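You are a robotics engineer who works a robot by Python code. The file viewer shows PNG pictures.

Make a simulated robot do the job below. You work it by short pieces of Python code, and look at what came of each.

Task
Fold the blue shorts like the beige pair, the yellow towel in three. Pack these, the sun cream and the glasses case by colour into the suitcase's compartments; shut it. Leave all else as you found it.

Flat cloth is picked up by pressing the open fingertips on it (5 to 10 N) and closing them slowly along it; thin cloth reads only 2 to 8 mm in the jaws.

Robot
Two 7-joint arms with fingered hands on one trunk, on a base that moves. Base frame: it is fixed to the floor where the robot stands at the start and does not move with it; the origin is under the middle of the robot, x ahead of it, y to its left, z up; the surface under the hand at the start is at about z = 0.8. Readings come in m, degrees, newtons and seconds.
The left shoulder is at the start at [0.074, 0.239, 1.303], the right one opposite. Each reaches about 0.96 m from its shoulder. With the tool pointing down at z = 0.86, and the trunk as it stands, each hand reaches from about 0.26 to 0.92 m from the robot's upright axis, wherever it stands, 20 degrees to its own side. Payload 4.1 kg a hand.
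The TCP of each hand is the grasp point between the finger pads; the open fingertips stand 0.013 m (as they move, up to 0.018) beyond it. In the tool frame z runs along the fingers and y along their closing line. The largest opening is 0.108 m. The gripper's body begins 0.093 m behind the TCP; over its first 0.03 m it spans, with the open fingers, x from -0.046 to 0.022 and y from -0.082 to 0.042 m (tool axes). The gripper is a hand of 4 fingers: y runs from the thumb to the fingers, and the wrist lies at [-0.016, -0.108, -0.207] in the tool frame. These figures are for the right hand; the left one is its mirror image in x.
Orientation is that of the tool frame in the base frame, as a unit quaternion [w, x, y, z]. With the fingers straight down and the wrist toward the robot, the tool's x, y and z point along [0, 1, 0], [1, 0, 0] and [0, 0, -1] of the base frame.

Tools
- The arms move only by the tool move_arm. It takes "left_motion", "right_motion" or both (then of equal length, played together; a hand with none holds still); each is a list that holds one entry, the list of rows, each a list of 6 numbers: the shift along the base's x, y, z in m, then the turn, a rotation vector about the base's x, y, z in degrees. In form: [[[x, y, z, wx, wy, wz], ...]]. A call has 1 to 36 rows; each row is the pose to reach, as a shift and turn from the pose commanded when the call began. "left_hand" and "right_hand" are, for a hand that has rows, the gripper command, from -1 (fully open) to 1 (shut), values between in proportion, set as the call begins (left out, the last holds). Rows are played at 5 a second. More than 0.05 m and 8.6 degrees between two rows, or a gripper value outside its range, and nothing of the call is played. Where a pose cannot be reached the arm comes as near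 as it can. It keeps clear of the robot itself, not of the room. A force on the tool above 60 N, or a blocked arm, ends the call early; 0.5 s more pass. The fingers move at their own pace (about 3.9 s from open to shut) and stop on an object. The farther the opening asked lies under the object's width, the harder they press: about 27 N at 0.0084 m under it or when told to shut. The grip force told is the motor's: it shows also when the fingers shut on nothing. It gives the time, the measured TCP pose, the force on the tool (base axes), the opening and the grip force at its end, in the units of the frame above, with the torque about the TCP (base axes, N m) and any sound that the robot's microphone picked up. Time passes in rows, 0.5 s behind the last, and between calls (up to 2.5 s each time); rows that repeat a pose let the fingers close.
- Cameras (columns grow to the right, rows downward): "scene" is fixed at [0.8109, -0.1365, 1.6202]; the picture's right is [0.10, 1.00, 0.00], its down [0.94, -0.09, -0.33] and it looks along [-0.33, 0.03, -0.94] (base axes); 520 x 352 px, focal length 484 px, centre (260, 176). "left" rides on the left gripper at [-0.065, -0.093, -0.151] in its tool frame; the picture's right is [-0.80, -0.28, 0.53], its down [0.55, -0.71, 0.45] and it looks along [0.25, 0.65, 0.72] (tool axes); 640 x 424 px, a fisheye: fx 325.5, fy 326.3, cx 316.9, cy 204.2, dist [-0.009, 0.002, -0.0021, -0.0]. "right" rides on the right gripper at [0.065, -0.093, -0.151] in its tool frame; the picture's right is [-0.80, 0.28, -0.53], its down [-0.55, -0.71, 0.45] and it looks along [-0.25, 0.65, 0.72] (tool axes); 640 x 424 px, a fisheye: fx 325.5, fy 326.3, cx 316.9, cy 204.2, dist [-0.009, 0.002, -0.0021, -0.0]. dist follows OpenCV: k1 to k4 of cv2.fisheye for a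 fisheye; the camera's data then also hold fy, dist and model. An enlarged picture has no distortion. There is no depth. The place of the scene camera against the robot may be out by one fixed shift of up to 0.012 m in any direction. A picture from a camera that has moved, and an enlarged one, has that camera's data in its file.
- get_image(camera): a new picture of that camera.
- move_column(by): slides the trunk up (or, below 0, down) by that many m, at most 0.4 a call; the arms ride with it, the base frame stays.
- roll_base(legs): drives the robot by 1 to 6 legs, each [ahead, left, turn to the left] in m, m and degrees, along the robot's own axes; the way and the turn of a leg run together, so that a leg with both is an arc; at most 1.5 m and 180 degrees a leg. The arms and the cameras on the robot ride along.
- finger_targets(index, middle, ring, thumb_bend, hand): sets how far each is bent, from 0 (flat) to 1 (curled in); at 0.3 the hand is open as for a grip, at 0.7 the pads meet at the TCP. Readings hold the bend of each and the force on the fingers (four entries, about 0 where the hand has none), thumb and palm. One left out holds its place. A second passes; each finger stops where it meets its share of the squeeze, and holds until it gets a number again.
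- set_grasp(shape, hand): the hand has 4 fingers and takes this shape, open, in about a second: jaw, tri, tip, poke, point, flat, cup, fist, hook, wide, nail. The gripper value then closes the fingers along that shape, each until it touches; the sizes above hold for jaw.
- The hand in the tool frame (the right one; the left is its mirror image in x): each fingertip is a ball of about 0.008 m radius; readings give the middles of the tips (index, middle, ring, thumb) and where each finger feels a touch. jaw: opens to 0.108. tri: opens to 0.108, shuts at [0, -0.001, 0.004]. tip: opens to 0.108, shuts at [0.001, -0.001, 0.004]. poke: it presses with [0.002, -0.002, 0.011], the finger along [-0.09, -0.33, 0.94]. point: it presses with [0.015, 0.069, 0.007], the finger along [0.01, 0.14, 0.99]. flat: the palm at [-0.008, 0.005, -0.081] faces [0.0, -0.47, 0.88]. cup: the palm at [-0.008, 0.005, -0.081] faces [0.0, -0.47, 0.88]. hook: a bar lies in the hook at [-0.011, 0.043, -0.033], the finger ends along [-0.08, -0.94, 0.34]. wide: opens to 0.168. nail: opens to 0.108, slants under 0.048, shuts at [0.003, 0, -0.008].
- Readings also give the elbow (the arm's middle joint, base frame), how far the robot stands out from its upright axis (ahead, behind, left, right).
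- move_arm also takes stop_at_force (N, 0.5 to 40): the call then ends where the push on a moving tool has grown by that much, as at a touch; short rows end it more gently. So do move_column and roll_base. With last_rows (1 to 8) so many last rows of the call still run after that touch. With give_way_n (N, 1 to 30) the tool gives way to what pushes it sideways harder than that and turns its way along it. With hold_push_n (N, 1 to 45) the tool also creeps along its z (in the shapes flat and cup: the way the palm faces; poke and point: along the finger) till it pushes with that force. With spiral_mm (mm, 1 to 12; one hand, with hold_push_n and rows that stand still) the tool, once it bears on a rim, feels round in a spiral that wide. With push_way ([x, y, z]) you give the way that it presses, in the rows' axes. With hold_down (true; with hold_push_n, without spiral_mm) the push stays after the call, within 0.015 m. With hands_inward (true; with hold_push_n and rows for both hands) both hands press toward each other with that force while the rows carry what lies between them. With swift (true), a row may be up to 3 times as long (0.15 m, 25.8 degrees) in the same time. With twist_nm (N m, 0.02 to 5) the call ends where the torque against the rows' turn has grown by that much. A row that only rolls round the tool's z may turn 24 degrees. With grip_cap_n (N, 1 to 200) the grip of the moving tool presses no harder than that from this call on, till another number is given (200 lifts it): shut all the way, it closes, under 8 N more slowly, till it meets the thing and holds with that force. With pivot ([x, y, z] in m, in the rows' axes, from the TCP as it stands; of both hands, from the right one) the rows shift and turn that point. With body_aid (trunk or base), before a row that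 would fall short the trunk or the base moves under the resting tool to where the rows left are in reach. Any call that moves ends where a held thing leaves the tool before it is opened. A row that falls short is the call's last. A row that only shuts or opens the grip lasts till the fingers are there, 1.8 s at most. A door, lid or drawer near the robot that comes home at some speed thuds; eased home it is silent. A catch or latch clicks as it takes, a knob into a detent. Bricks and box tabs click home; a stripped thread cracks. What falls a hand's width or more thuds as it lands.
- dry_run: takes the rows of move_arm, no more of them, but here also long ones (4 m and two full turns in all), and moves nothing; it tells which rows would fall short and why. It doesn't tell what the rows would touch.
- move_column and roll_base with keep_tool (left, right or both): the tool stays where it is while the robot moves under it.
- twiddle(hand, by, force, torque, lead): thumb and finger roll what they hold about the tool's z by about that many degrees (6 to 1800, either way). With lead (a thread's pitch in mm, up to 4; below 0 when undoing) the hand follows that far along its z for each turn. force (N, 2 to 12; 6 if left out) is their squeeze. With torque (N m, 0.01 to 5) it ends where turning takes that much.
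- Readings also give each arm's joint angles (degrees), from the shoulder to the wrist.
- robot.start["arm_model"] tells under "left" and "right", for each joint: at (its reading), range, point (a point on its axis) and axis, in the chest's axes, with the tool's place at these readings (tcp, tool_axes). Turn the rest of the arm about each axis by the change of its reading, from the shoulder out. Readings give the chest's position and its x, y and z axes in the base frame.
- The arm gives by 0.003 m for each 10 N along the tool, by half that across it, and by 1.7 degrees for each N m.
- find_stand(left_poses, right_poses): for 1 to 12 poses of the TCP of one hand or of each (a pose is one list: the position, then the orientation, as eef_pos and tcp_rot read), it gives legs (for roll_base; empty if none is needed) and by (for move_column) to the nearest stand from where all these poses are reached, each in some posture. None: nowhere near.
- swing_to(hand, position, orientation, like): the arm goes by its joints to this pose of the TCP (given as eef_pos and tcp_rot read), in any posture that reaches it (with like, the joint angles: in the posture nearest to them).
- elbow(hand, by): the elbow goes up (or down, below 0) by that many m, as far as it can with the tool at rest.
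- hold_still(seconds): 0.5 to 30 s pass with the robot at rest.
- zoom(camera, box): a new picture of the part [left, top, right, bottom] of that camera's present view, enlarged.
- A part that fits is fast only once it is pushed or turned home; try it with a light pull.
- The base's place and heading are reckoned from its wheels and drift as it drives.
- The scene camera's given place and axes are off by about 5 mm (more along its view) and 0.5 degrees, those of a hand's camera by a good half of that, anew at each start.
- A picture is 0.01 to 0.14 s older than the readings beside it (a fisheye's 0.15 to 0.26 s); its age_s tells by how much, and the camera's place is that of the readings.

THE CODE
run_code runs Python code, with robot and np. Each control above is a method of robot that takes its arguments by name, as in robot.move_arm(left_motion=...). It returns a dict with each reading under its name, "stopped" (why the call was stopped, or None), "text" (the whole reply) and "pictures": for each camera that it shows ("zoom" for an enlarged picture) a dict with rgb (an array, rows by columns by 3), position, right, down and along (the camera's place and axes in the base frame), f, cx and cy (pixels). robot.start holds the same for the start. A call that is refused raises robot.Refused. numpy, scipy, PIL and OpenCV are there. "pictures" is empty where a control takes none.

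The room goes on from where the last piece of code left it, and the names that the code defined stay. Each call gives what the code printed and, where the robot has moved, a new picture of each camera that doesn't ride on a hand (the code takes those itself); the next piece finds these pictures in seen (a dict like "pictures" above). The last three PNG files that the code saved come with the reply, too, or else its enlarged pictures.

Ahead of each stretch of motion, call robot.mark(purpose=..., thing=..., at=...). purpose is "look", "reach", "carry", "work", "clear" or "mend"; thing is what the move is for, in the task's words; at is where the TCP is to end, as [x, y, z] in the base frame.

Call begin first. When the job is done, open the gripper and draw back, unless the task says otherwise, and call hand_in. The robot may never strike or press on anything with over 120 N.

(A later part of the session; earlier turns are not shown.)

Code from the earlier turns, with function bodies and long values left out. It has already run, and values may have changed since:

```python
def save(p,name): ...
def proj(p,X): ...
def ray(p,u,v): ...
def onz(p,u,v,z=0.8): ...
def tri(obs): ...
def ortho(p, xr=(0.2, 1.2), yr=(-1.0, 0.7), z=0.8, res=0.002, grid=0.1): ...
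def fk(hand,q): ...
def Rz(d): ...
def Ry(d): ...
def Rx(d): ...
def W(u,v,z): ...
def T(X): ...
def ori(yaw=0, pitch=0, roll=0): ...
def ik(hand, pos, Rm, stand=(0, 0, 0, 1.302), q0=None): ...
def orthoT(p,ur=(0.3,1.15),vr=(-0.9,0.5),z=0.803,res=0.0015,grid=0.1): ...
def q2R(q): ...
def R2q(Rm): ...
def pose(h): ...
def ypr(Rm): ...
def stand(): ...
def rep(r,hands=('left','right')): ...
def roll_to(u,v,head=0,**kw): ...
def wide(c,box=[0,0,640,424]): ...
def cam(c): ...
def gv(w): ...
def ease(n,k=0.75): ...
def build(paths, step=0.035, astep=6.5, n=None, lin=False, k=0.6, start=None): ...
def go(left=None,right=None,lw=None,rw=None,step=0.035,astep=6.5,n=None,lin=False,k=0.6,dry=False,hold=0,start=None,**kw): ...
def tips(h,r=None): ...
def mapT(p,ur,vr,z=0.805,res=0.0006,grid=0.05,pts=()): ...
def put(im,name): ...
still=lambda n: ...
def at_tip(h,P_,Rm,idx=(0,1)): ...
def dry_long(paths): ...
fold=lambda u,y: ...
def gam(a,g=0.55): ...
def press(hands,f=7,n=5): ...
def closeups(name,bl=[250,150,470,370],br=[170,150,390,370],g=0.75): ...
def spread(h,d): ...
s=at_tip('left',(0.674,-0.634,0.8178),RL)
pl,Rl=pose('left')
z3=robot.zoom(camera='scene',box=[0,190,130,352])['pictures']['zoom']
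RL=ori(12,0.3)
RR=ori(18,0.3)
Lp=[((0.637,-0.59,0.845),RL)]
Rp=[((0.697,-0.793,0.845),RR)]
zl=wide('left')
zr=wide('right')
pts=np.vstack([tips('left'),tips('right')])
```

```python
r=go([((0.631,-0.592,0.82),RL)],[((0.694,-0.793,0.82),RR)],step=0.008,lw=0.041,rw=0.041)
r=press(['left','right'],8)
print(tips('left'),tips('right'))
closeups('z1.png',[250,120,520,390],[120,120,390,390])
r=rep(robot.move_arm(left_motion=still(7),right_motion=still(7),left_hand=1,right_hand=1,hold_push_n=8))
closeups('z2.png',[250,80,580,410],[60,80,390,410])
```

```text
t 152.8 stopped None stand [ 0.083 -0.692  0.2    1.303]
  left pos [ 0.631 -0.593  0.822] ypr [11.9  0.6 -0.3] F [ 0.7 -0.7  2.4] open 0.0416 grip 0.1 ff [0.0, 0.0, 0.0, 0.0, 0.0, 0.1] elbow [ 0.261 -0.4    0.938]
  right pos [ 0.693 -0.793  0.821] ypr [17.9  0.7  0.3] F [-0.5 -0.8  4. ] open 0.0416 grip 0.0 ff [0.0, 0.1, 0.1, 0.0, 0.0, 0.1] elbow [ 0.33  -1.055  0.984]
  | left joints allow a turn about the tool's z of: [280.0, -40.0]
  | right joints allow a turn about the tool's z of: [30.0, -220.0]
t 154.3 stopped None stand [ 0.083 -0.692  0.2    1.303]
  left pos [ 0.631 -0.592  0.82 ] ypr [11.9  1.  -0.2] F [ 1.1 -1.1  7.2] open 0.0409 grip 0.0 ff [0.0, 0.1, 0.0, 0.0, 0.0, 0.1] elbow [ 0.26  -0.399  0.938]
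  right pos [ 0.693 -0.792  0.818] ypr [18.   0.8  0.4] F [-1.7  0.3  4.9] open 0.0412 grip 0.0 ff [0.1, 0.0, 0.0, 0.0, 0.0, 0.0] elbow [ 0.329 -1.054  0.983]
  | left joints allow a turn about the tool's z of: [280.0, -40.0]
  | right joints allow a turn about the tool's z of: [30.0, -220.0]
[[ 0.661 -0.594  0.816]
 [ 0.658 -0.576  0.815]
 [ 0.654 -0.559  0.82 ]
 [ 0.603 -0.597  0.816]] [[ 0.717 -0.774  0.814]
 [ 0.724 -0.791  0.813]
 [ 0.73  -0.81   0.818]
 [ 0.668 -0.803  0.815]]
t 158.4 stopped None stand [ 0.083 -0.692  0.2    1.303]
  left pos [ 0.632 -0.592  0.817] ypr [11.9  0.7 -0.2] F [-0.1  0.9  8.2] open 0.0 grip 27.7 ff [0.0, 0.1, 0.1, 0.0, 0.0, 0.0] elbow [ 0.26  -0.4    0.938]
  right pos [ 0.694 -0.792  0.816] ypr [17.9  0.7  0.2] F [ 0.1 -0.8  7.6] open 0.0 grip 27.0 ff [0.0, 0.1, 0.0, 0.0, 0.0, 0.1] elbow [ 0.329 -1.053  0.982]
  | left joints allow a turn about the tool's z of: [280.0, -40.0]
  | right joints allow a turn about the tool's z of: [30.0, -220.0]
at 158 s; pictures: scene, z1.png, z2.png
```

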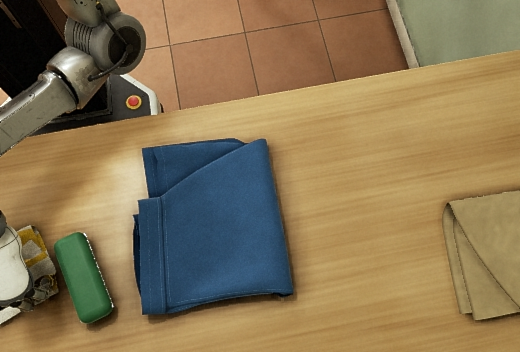

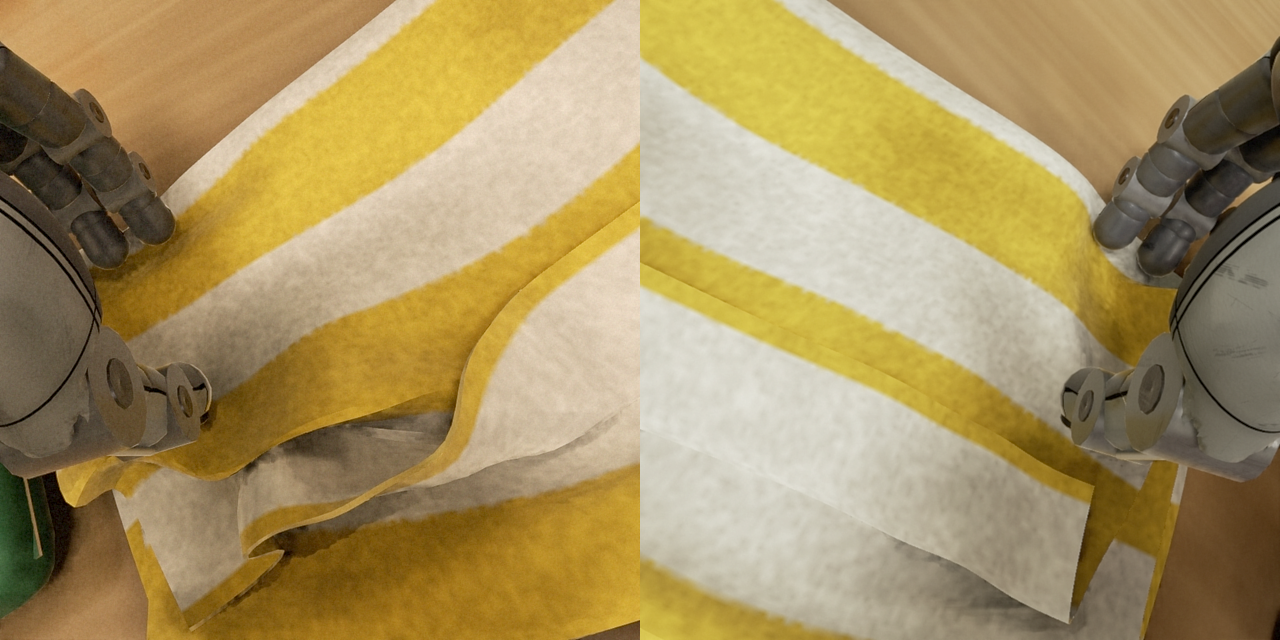

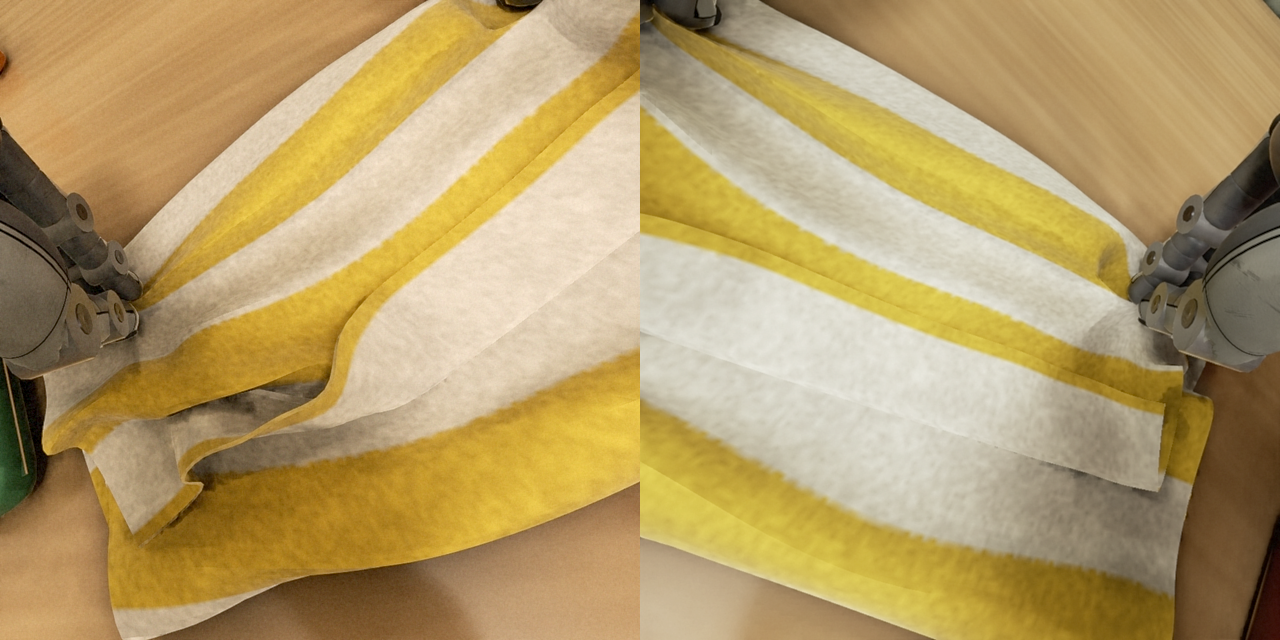

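```python
pl,Rl=pose('left');pr,Rr=pose('right')
r=go([(pl+[0,0,0.065],RL)],[(pr+[0,0,0.065],RR)],step=0.012)
closeups('z2.png',[250,80,600,424],[40,80,390,424])
z3=robot.zoom(camera='scene',box=[0,190,130,352])['pictures']['zoom']; save(z3,'z3.png')
```

```text
t 160.1 stopped None stand [ 0.083 -0.692  0.2    1.303]
  left pos [ 0.632 -0.592  0.877] ypr [12.4  0.1  0.4] F [-0.4  0.5 -1.6] open 0.0 grip 27.0 ff [0.1, 0.0, 0.0, 0.0, 0.1, 0.0] elbow [ 0.291 -0.393  0.95 ]
  right pos [ 0.693 -0.793  0.877] ypr [17.8 -0.1  0.2] F [ 0.3 -0.1 -0.1] open 0.0 grip 27.1 ff [0.0, 0.0, 0.0, 0.1, 0.1, 0.0] elbow [ 0.348 -1.061  0.997]
  | left joints allow a turn about the tool's z of: [270.0, -40.0]
  | right joints allow a turn about the tool's z of: [30.0, -220.0]
at 161 s; pictures: scene, z2.png, z3.png
```

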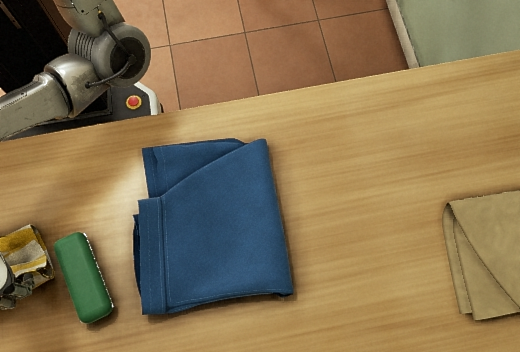

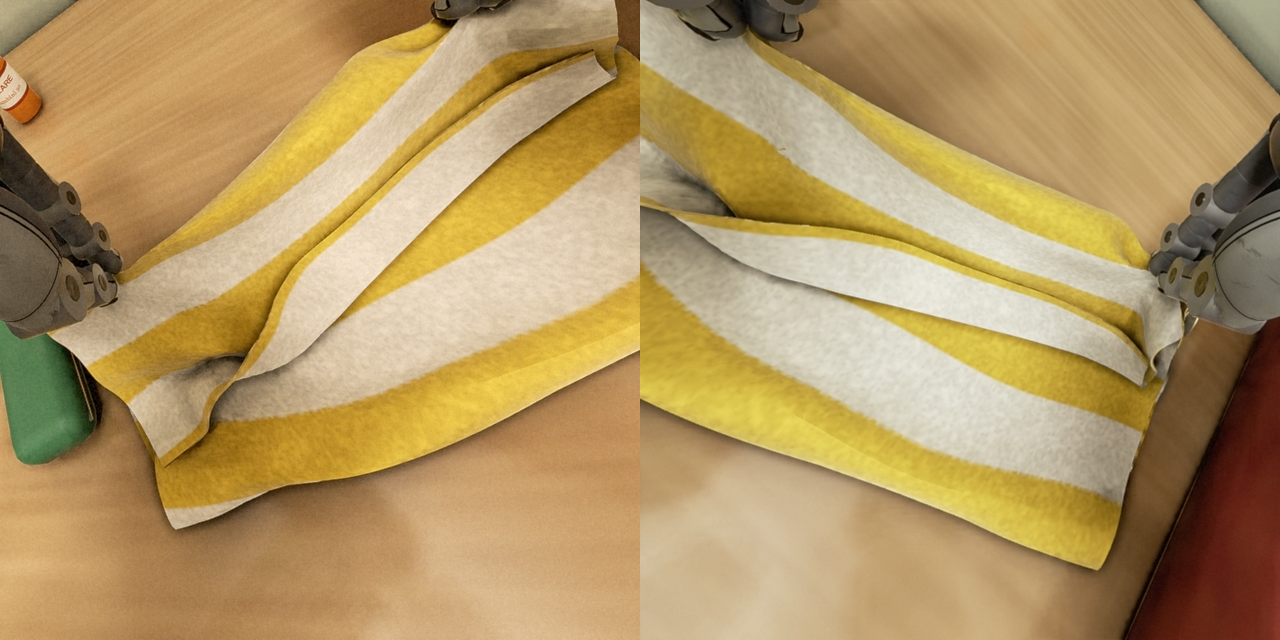

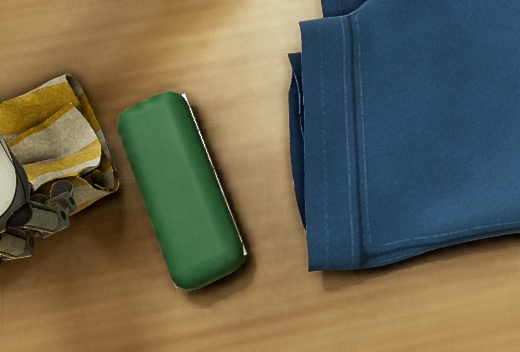

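```python
pl,Rl=pose('left');pr,Rr=pose('right')
r=go([(pl+[-0.004,0,0.016],RL)],[(pr+[-0.004,0,0.021],RR)],n=3)
closeups('z2.png',[250,80,600,424],[40,80,390,424])
z3=robot.zoom(camera='scene',box=[0,190,130,352])['pictures']['zoom']; save(z3,'z3.png')
zl=wide('left');zr=wide('right')
pts=np.vstack([tips('left'),tips('right')])
put(np.hstack([mapT(zl,(0.5,0.82),(-0.9,-0.5),z=0.805,res=0.00065,pts=pts),mapT(zr,(0.5,0.82),(-0.9,-0.5),z=0.805,res=0.00065,pts=pts)]),'z1.png')
```

```text
t 162.1 stopped None stand [ 0.083 -0.692  0.2    1.303]
  left pos [ 0.627 -0.592  0.893] ypr [11.9  0.5 -0.3] F [-0.2  0.1 -2. ] open 0.0 grip 26.8 ff [0.1, 0.1, 0.1, 0.0, 0.1, 0.1] elbow [ 0.292 -0.392  0.95 ]
  right pos [ 0.69  -0.792  0.899] ypr [18.3  0.3  0. ] F [-0.6  0.2  0.8] open 0.0 grip 27.1 ff [0.0, 0.1, 0.1, 0.0, 0.0, 0.0] elbow [ 0.353 -1.063  1.001]
  | left joints allow a turn about the tool's z of: [280.0, -40.0]
  | right joints allow a turn about the tool's z of: [30.0, -230.0]
at 163 s; pictures: scene, z2.png, z3.png, z1.png
```

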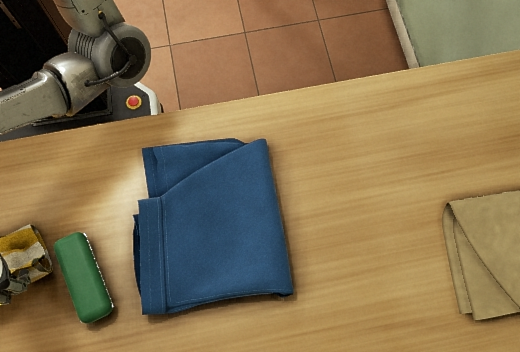

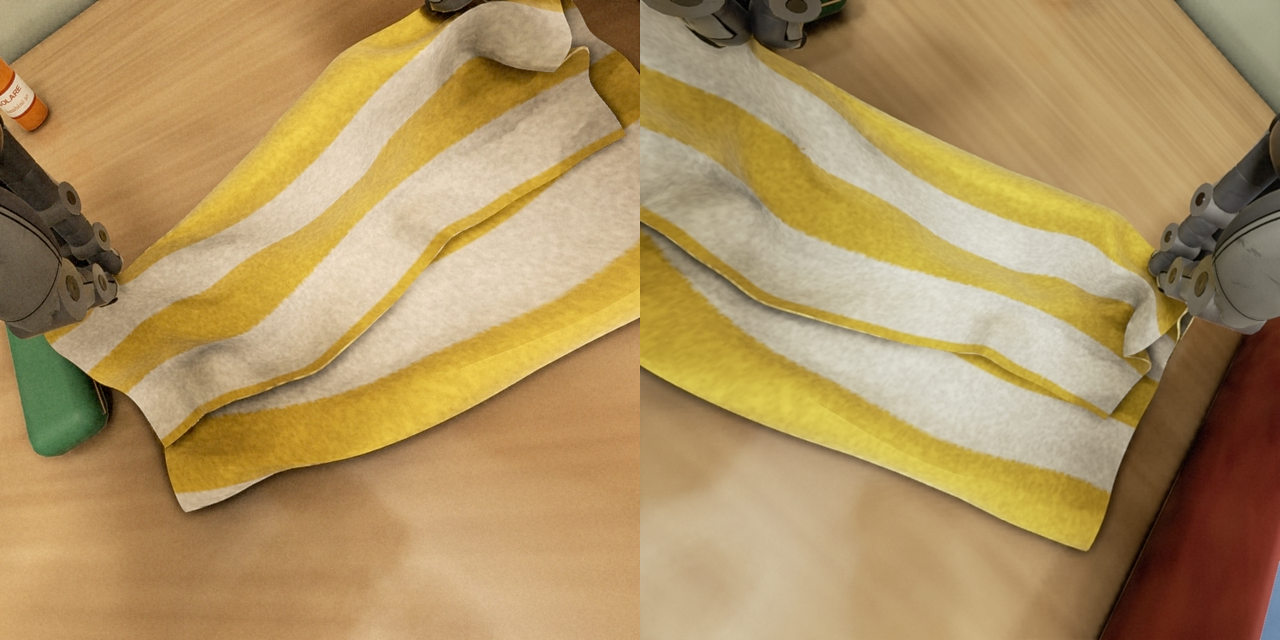

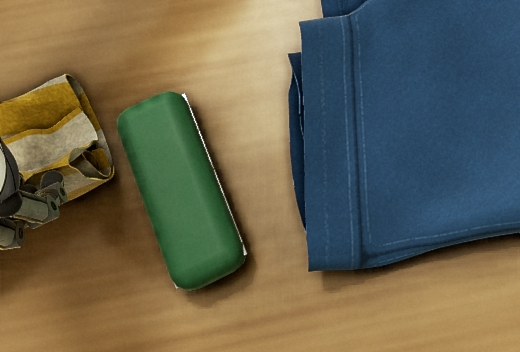

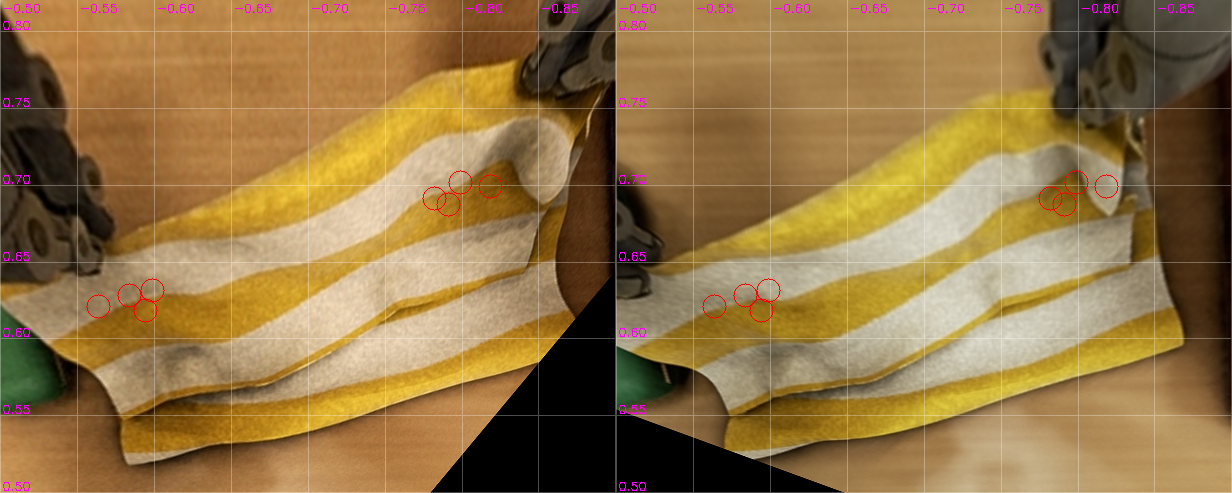

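```python
nn=np.array([0.966,0.259,0])
pl,Rl=pose('left');pr,Rr=pose('right')
r=go([(pl-0.008*nn+[0,0,-0.004],RL),(pl-0.006*nn+[0,0,-0.025],RL)],[(pr-0.022*nn+[0,0,-0.005],RR),(pr-0.018*nn+[0,0,-0.03],RR)],step=0.009)
closeups('z2.png',[250,80,600,424],[40,80,390,424])
zl=wide('left');zr=wide('right')
pts=np.vstack([tips('left'),tips('right')])
put(np.hstack([mapT(zl,(0.5,0.82),(-0.9,-0.5),z=0.805,res=0.00065,pts=pts),mapT(zr,(0.5,0.82),(-0.9,-0.5),z=0.805,res=0.00065,pts=pts)]),'z1.png')
```

```text
t 167.5 stopped None stand [ 0.083 -0.692  0.2    1.303]
  left pos [ 0.622 -0.594  0.868] ypr [11.9 -0.2  0. ] F [-0.  -0.3 -0.7] open 0.0 grip 27.5 ff [0.1, 0.0, 0.1, 0.1, 0.0, 0.0] elbow [ 0.279 -0.392  0.946]
  right pos [ 0.672 -0.798  0.868] ypr [17.8  0.5 -0.2] F [-0.3 -0.6  1.3] open 0.0 grip 27.0 ff [0.0, 0.0, 0.0, 0.0, 0.1, 0.0] elbow [ 0.328 -1.067  0.987]
  | left joints allow a turn about the tool's z of: [280.0, -40.0]
  | right joints allow a turn about the tool's z of: [40.0, -230.0]
at 168 s; pictures: scene, z2.png, z1.png
```

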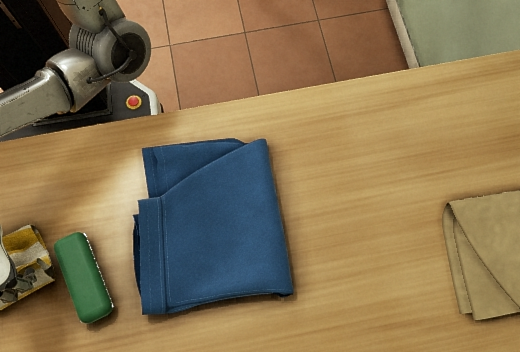

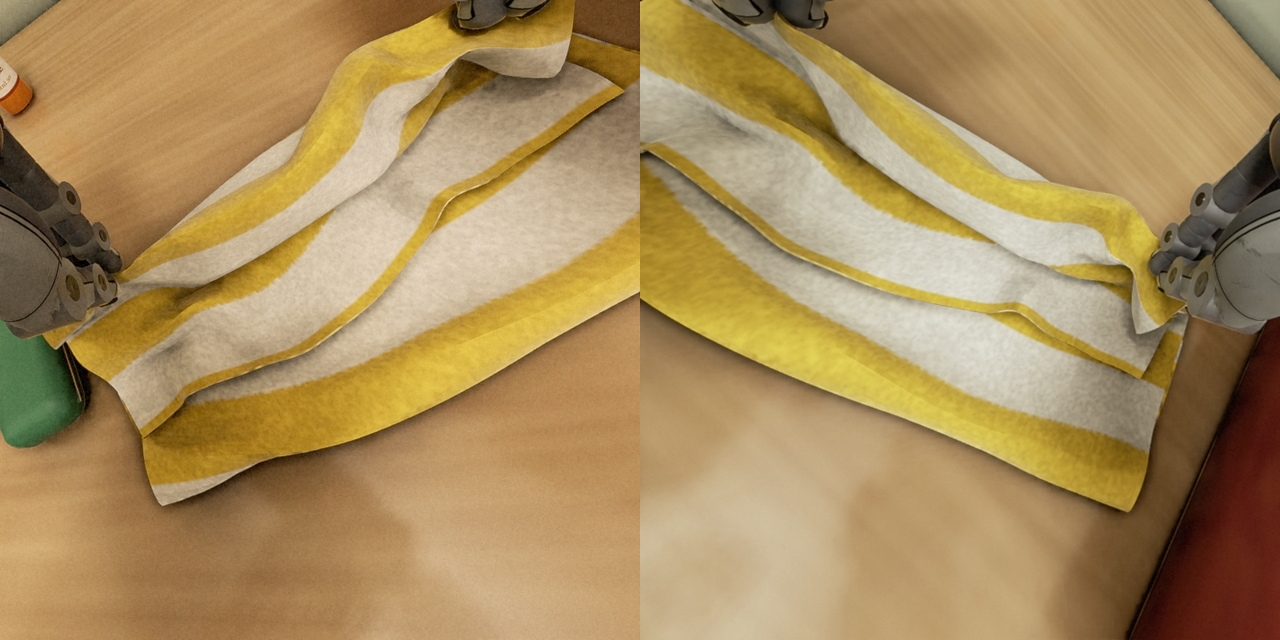

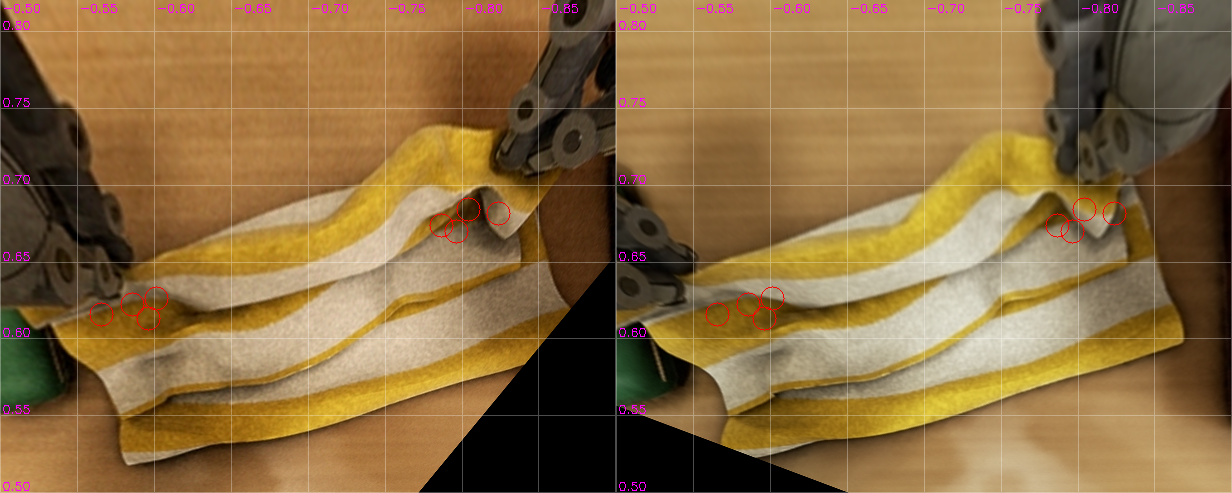

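```python
pl,Rl=pose('left');pr,Rr=pose('right')
eL=pl+0.038*nn; eR=pr+0.060*nn
Lp=[(np.r_[(pl+0.022*nn)[:2],0.852],RL),(np.r_[eL[:2],0.824],RL)]
Rp=[(np.r_[(pr+0.038*nn)[:2],0.855],RR),(np.r_[eR[:2],0.824],RR)]
r=go(Lp,Rp,step=0.012)
closeups('z1.png',[250,80,600,424],[40,80,390,424])
```

```text
t 173.0 stopped None stand [ 0.083 -0.692  0.2    1.303]
  left pos [ 0.658 -0.584  0.825] ypr [11.9  0.5  0.3] F [ 0.3 -0.3 -0.2] open 0.0 grip 27.2 ff [0.0, 0.0, 0.0, 0.0, 0.1, 0.0] elbow [ 0.289 -0.387  0.95 ]
  right pos [ 0.73  -0.782  0.825] ypr [17.9  0.2 -0.1] F [ 0.4 -0.9  1.7] open 0.0 grip 27.5 ff [0.0, 0.0, 0.0, 0.1, 0.1, 0.0] elbow [ 0.359 -1.034  0.993]
  | left joints allow a turn about the tool's z of: [260.0, -50.0]
  | right joints allow a turn about the tool's z of: [30.0, -130.0]
at 173 s; pictures: scene, z1.png
```

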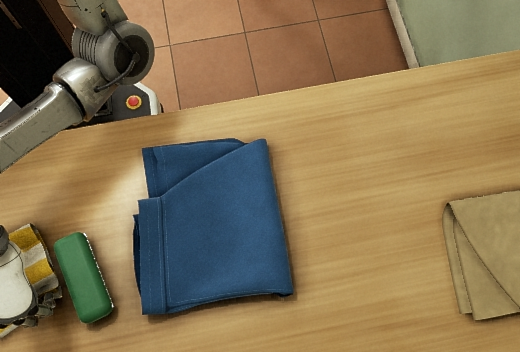

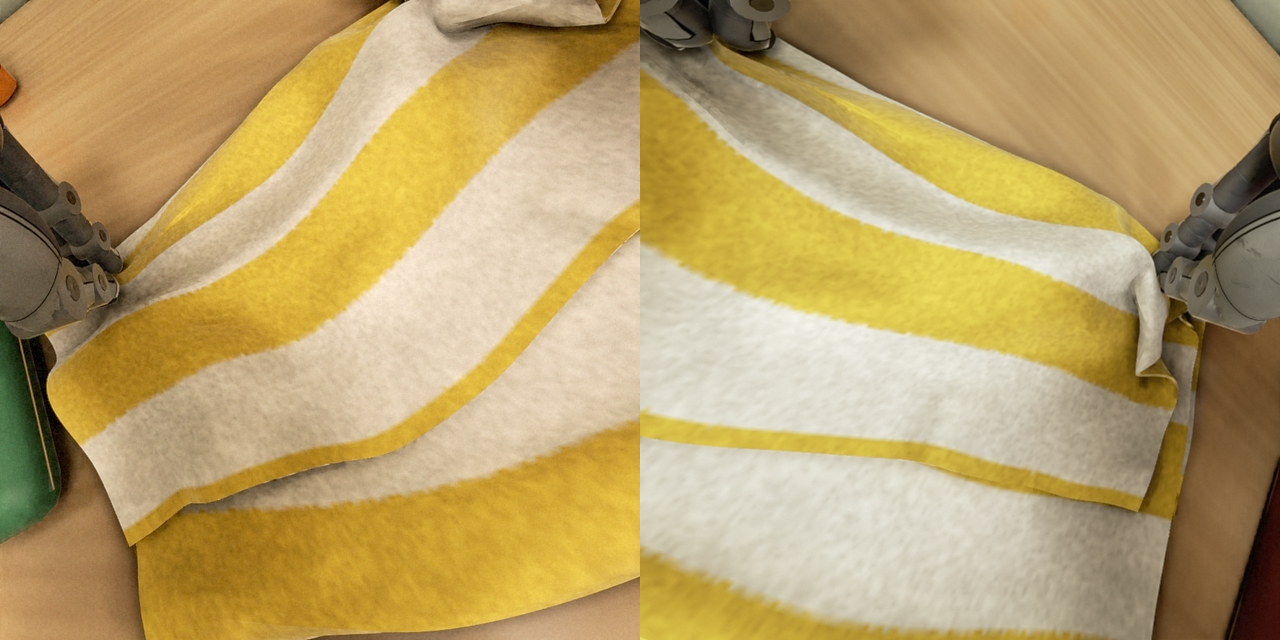

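```python
robot.mark(purpose='clear',thing='yellow towel',at=W(0.68,-0.79,0.885).tolist())
pl,Rl=pose('left');pr,Rr=pose('right')
m=build({'left':[(pl+0.006*nn+[0,0,0.02],RL),((0.62,-0.58,0.885),ori(5))],'right':[(pr+0.006*nn+[0,0,0.02],RR),((0.68,-0.80,0.885),ori(12))]},n=7)
for k_ in m: m[k_][0]=[[0]*6]*4+m[k_][0]
r=rep(robot.move_arm(**m,left_hand=gv(0.04),right_hand=gv(0.04)))
closeups('z2.png',[250,60,620,424],[20,60,390,424])
zl=wide('left');zr=wide('right')
put(np.hstack([mapT(zl,(0.5,0.82),(-0.9,-0.5),z=0.805,res=0.00065),mapT(zr,(0.5,0.82),(-0.9,-0.5),z=0.805,res=0.00065)]),'z1.png')
z3=robot.zoom(camera='scene',box=[0,190,130,352])['pictures']['zoom']; save(z3,'z3.png')
```

```text
t 177.2 stopped None stand [ 0.083 -0.692  0.2    1.303]
  left pos [ 0.62  -0.58   0.885] ypr [ 5.3  0.1 -0.2] F [ 0.4  0.3 -1.2] open 0.0403 grip 0.1 ff [0.0, 0.0, 0.0, 0.1, 0.0, 0.0] elbow [ 0.281 -0.365  0.952]
  right pos [ 0.68  -0.8    0.885] ypr [12.3 -0.   0. ] F [ 0.7 -0.4 -0.3] open 0.0389 grip 0.0 ff [0.1, 0.0, 0.1, 0.1, 0.0, 0.0] elbow [ 0.337 -1.058  0.988]
  | left joints allow a turn about the tool's z of: [270.0, -50.0]
  | right joints allow a turn about the tool's z of: [50.0, -230.0]
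at 177 s; pictures: scene, z2.png, z1.png, z3.png
```

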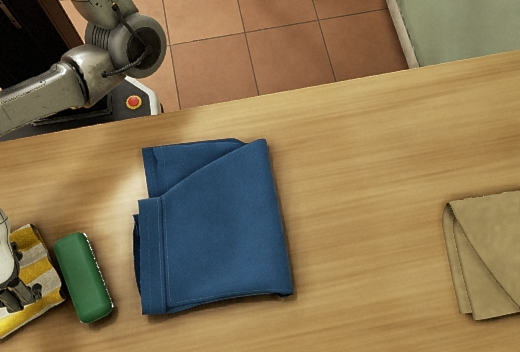

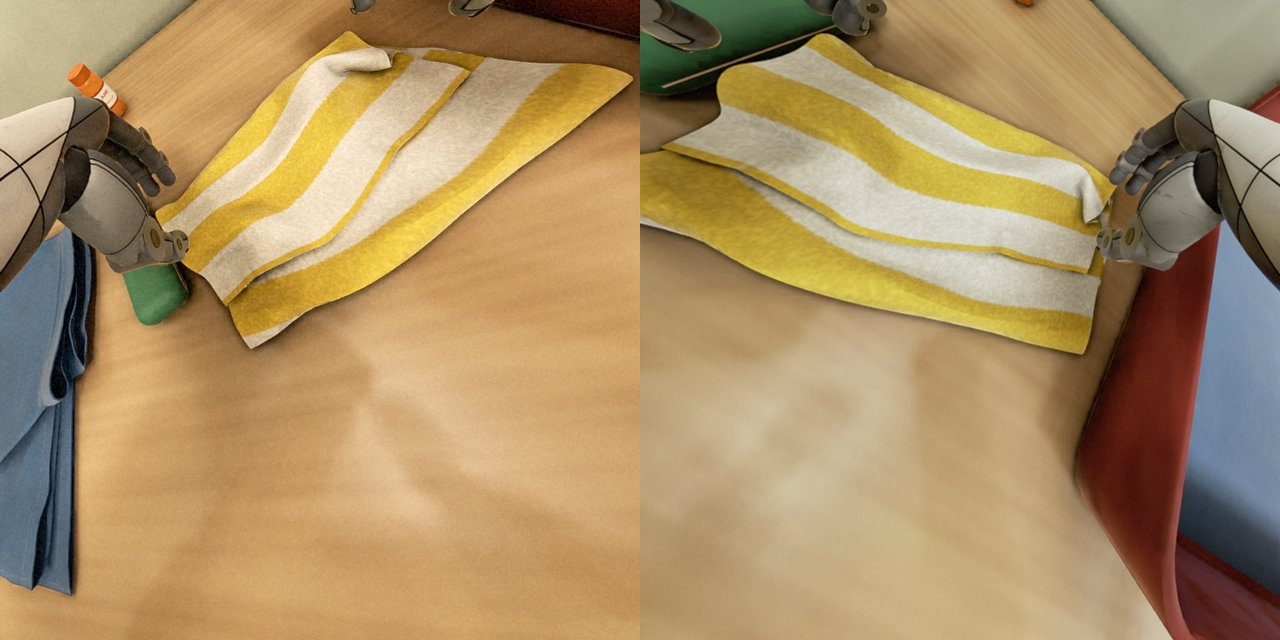

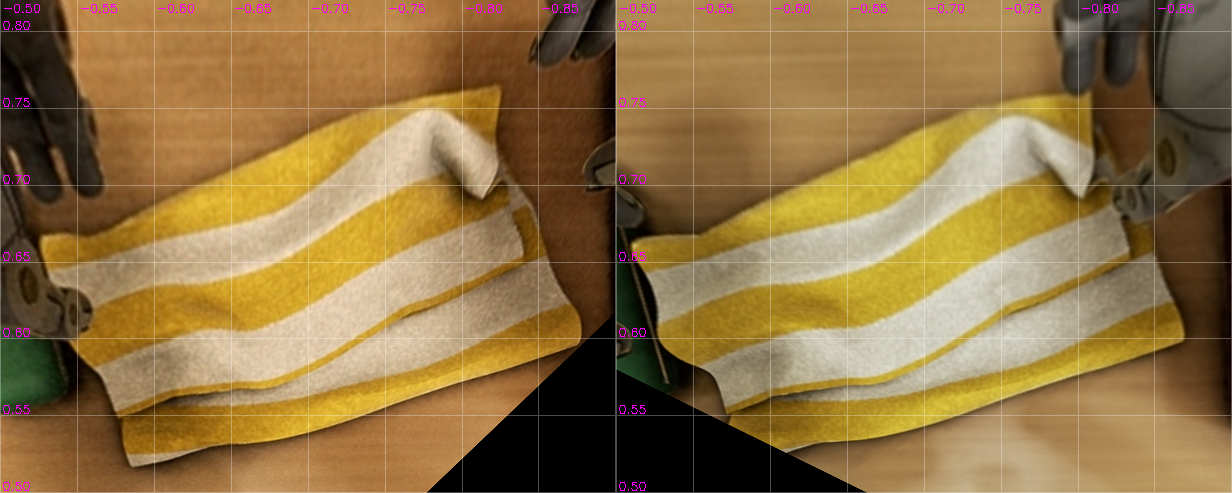

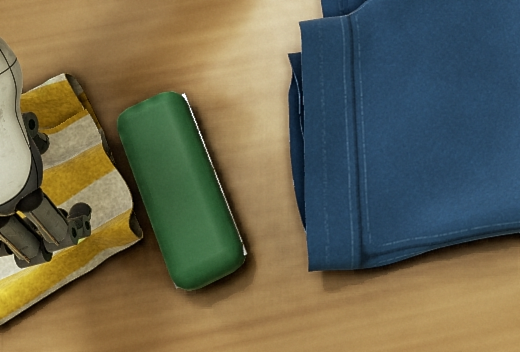

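```python
RL=ori(12,0.5);RR=ori(20,0.5)
robot.mark(purpose='mend',thing='yellow towel',at=W(0.665,-0.787,0.815).tolist())
r=go([((0.597,-0.604,0.845),RL),((0.597,-0.604,0.823),RL)],[((0.665,-0.787,0.845),RR),((0.665,-0.787,0.823),RR)],step=0.018,lw=0.036,rw=0.036)
r=press(['left','right'],6,n=6)
print(tips('left'),tips('right'))
closeups('z1.png',[250,140,500,390],[140,140,390,390])
```

```text
t 179.4 stopped None stand [ 0.083 -0.692  0.2    1.302]
  left pos [ 0.598 -0.605  0.823] ypr [11.9  0.3 -0. ] F [ 0.8  1.6 -0.1] open 0.0265 grip 1.3 ff [0.0, 0.0, 0.1, 0.0, 0.0, 0.0] elbow [ 0.25  -0.389  0.937]
  right pos [ 0.665 -0.787  0.824] ypr [19.7  0.3  0.2] F [-0.1  0.1  0.9] open 0.0369 grip 0.0 ff [0.0, 0.0, 0.0, 0.0, 0.0, 0.0] elbow [ 0.313 -1.06   0.977]
  | left joints allow a turn about the tool's z of: [330.0, -40.0]
  | right joints allow a turn about the tool's z of: [30.0, -230.0]
t 181.2 stopped None stand [ 0.083 -0.692  0.2    1.302]
  left pos [ 0.598 -0.605  0.816] ypr [11.9  0.5 -0.1] F [-0.  -0.5  5.1] open 0.0241 grip 0.2 ff [0.1, 0.0, 0.0, 0.1, 0.0, 0.1] elbow [ 0.247 -0.388  0.936]
  right pos [ 0.665 -0.786  0.815] ypr [19.7  0.3  0.2] F [-0.6  0.1  1.7] open 0.0371 grip 0.0 ff [0.0, 0.0, 0.1, 0.0, 0.1, 0.0] elbow [ 0.31  -1.058  0.975]
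  | left joints allow a turn about the tool's z of: [330.0, -40.0]
  | right joints allow a turn about the tool's z of: [30.0, -230.0]
t 182.3 stopped None stand [ 0.083 -0.692  0.2    1.302]
  left pos [ 0.598 -0.605  0.816] ypr [11.9  0.5 -0.2] F [ 0.4 -0.4  4.4] open 0.022 grip 0.4 ff [0.0, 0.1, 0.0, 0.0, 0.0, 0.1] elbow [ 0.248 -0.389  0.936]
  right pos [ 0.665 -0.786  0.815] ypr [19.7  0.2  0.1] F [-0.2 -0.1  7.1] open 0.0349 grip 0.1 ff [0.0, 0.1, 0.0, 0.0, 0.0, 0.1] elbow [ 0.312 -1.057  0.975]
  | right joints allow a turn about the tool's z of: [30.0, -230.0]
[[ 0.617 -0.609  0.812]
 [ 0.614 -0.591  0.813]
 [ 0.605 -0.575  0.816]
 [ 0.578 -0.608  0.813]] [[ 0.685 -0.769  0.81 ]
 [ 0.692 -0.787  0.811]
 [ 0.699 -0.804  0.815]
 [ 0.641 -0.798  0.812]]
at 182 s; pictures: scene, z1.png
```

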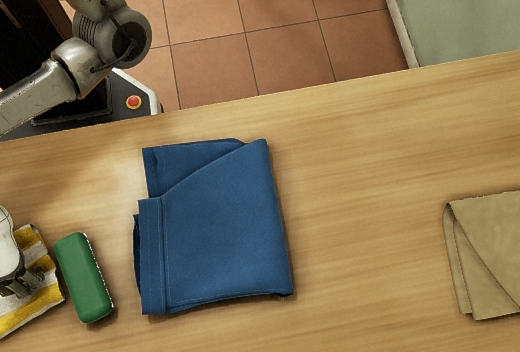

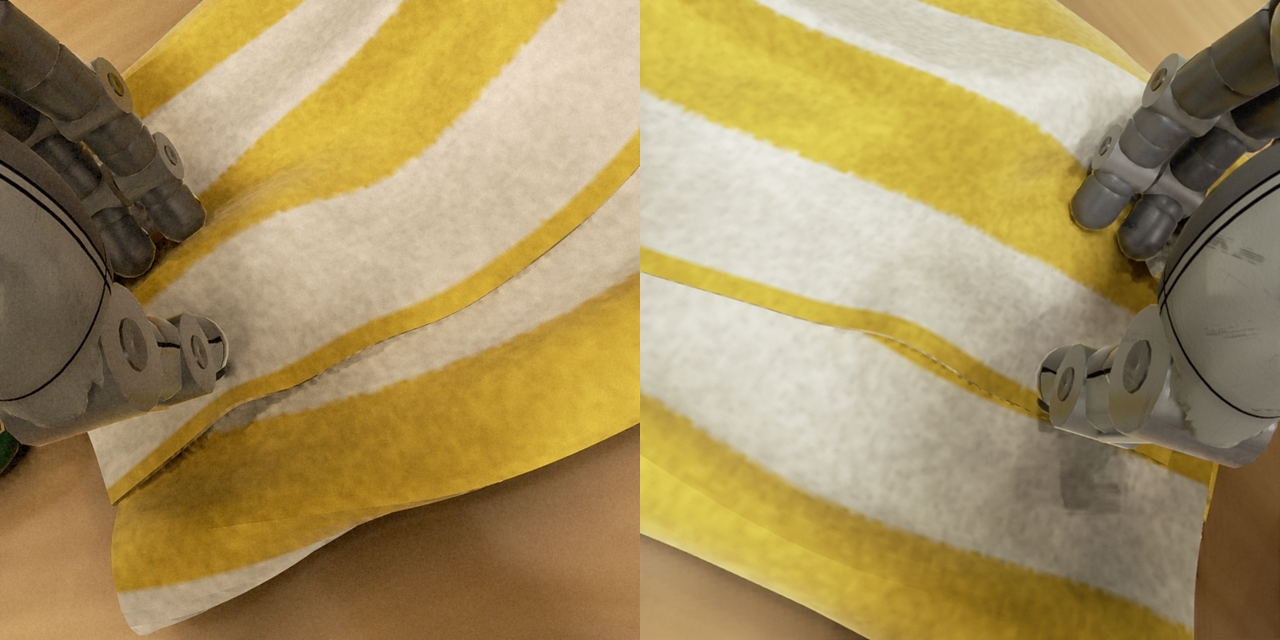

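```python
pl,_=pose('left')
r=go([((0.598,-0.605,0.832),RL)],None,n=2)
r=go([((0.598,-0.605,0.828),RL),((0.598,-0.605,0.823),RL)],None,n=5,lw=0.039)
r=press(['left'],6,n=6)
print(tips('left'))
if r['left_opening']>0.03:
    r=rep(robot.move_arm(left_motion=still(7),right_motion=still(7),left_hand=1,right_hand=1,hold_push_n=6))
closeups('z1.png',[250,110,530,390],[110,110,390,390])
```

```text
t 183.8 stopped stopped in row 2 (left hand): the held thing left the tool; the commanded pose is now the measured one stand [ 0.083 -0.692  0.2    1.302]
  left pos [ 0.598 -0.605  0.829] ypr [11.9  0.3 -0. ] F [-0.1 -0.6 -1.4] open 0.0346 grip 0.0 ff [0.1, 0.0, 0.0, 0.1, 0.0, 0.1] elbow [ 0.25  -0.391  0.937]
  | left joints allow a turn about the tool's z of: [330.0, -40.0]
  | stopped in row 2 (left hand): the held thing left the tool; the commanded pose is now the measured one
t 185.4 stopped None stand [ 0.083 -0.692  0.2    1.302]
  left pos [ 0.597 -0.605  0.824] ypr [11.9  0.3 -0. ] F [-0.7  0.3 -0.7] open 0.038 grip 0.2 ff [0.0, 0.1, 0.0, 0.0, 0.1, 0.1] elbow [ 0.249 -0.391  0.936]
  | left joints allow a turn about the tool's z of: [330.0, -40.0]
t 186.7 stopped None stand [ 0.083 -0.692  0.2    1.302]
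  left pos [ 0.598 -0.605  0.816] ypr [11.8  0.6 -0.1] F [0.9 0.3 5. ] open 0.0387 grip 0.1 ff [0.0, 0.0, 0.0, 0.0, 0.0, 0.0] elbow [ 0.246 -0.39   0.936]
  | left joints allow a turn about the tool's z of: [330.0, -40.0]
[[ 0.626 -0.608  0.812]
 [ 0.623 -0.59   0.812]
 [ 0.619 -0.572  0.816]
 [ 0.57  -0.609  0.813]]
t 190.5 stopped None stand [ 0.083 -0.692  0.2    1.302]
  left pos [ 0.598 -0.606  0.817] ypr [11.8  0.4 -0.1] F [ 0.3 -2.   5.8] open 0.0 grip 26.5 ff [0.1, 0.0, 0.1, 0.0, 0.0, 0.1] elbow [ 0.247 -0.392  0.936]
  right pos [ 0.665 -0.785  0.814] ypr [19.9  0.5  0.3] F [-2.5  3.2  6.8] open 0.0023 grip 26.9 ff [0.0, 0.0, 0.0, 0.0, 0.0, 0.0] elbow [ 0.311 -1.057  0.975]
  | left joints allow a turn about the tool's z of: [330.0, -40.0]
  | right joints allow a turn about the tool's z of: [30.0, -230.0]
at 190 s; pictures: scene, z1.png
```

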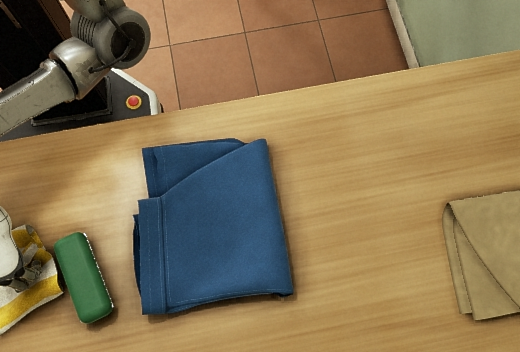

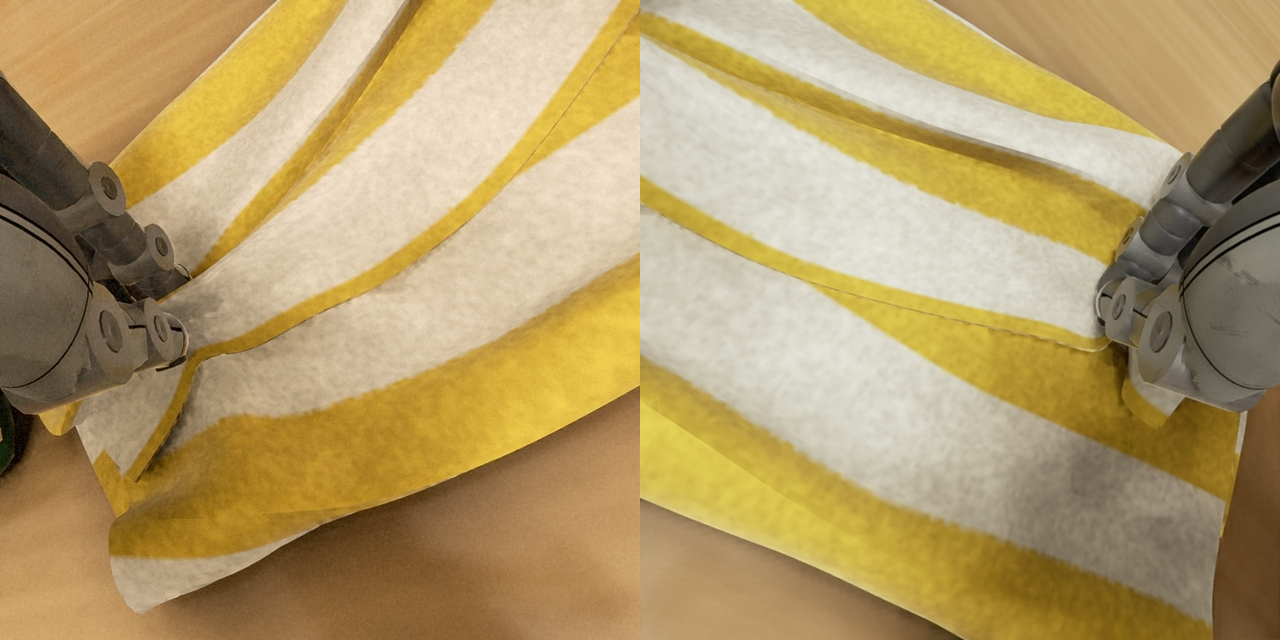

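```python
robot.mark(purpose='mend',thing='yellow towel',at=W(0.76,-0.79,0.91).tolist())
pl,_=pose('left');pr,_=pose('right')
Lp=[(pl+[0.02,0,0.05],ori(10)),((0.665,-0.595,0.91),ori(8))]
Rp=[(pr+[0.02,0,0.05],ori(18)),((0.735,-0.778,0.91),ori(15))]
r=go(Lp,Rp,step=0.018)
closeups('z2.png',[250,80,620,424],[20,80,390,424])
zl=wide('left');zr=wide('right')
put(np.hstack([mapT(zl,(0.5,0.82),(-0.9,-0.5),z=0.805,res=0.00065),mapT(zr,(0.5,0.82),(-0.9,-0.5),z=0.805,res=0.00065)]),'z1.png')
```

```text
t 191.8 stopped stopped in row 4 (right hand): the held thing left the tool; the commanded pose is now the measured one stand [ 0.083 -0.692  0.2    1.302]
  left pos [ 0.617 -0.605  0.862] ypr [10.1  0.2 -0.1] F [ 0.2 -0.8 -1.9] open 0.0 grip 27.8 ff [0.0, 0.0, 0.1, 0.0, 0.0, 0.0] elbow [ 0.275 -0.396  0.943]
  right pos [ 0.685 -0.786  0.861] ypr [18.1 -0.1 -0.1] F [-1.  -0.4  0.3] open 0.0 grip 15.8 ff [0.0, 0.0, 0.1, 0.1, 0.0, 0.0] elbow [ 0.338 -1.053  0.987]
  | left joints allow a turn about the tool's z of: [280.0, -40.0]
  | right joints allow a turn about the tool's z of: [30.0, -220.0]
  | stopped in row 4 (right hand): the held thing left the tool; the commanded pose is now the measured one
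at 192 s; pictures: scene, z2.png, z1.png
```

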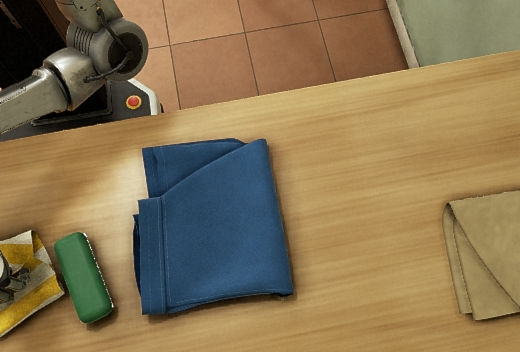

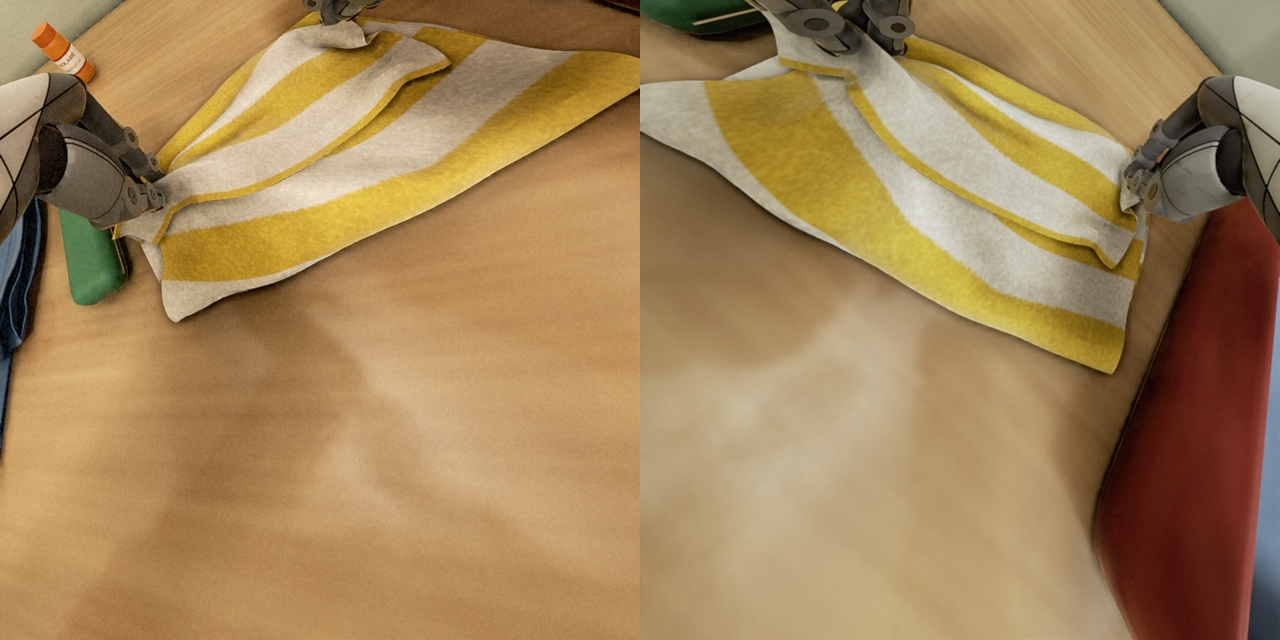

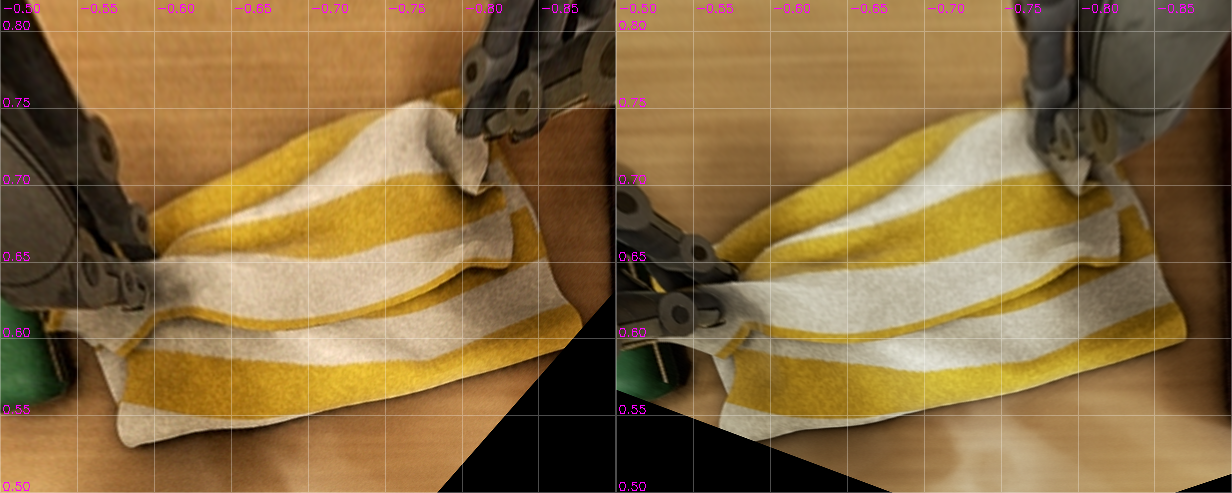

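```python
robot.mark(purpose='mend',thing='yellow towel',at=W(0.668,-0.775,0.815).tolist())
r=go([((0.596,-0.606,0.829),ori(12))],[((0.665,-0.778,0.85),ori(20,0.5))],n=8,rw=0.043)
closeups('z2.png',[250,80,620,424],[20,80,390,424])
zl=wide('left');zr=wide('right')
pts=tips('right')
put(np.hstack([mapT(zl,(0.5,0.82),(-0.9,-0.5),z=0.805,res=0.00065,pts=pts),mapT(zr,(0.5,0.82),(-0.9,-0.5),z=0.805,res=0.00065,pts=pts)]),'z1.png')
```

```text
t 194.1 stopped None stand [ 0.083 -0.692  0.2    1.302]
  left pos [ 0.596 -0.606  0.829] ypr [12.1 -0.2  0. ] F [ 1.  -0.8  0.3] open 0.0 grip 27.4 ff [0.0, 0.0, 0.0, 0.1, 0.0, 0.0] elbow [ 0.247 -0.397  0.935]
  right pos [ 0.665 -0.778  0.85 ] ypr [19.6  0.5  0.1] F [-0.1 -0.9  0. ] open 0.0427 grip 0.0 ff [0.0, 0.1, 0.0, 0.1, 0.0, 0.0] elbow [ 0.322 -1.054  0.979]
  | left joints allow a turn about the tool's z of: [260.0, -40.0]
  | right joints allow a turn about the tool's z of: [20.0, -230.0]
at 194 s; pictures: scene, z2.png, z1.png
```

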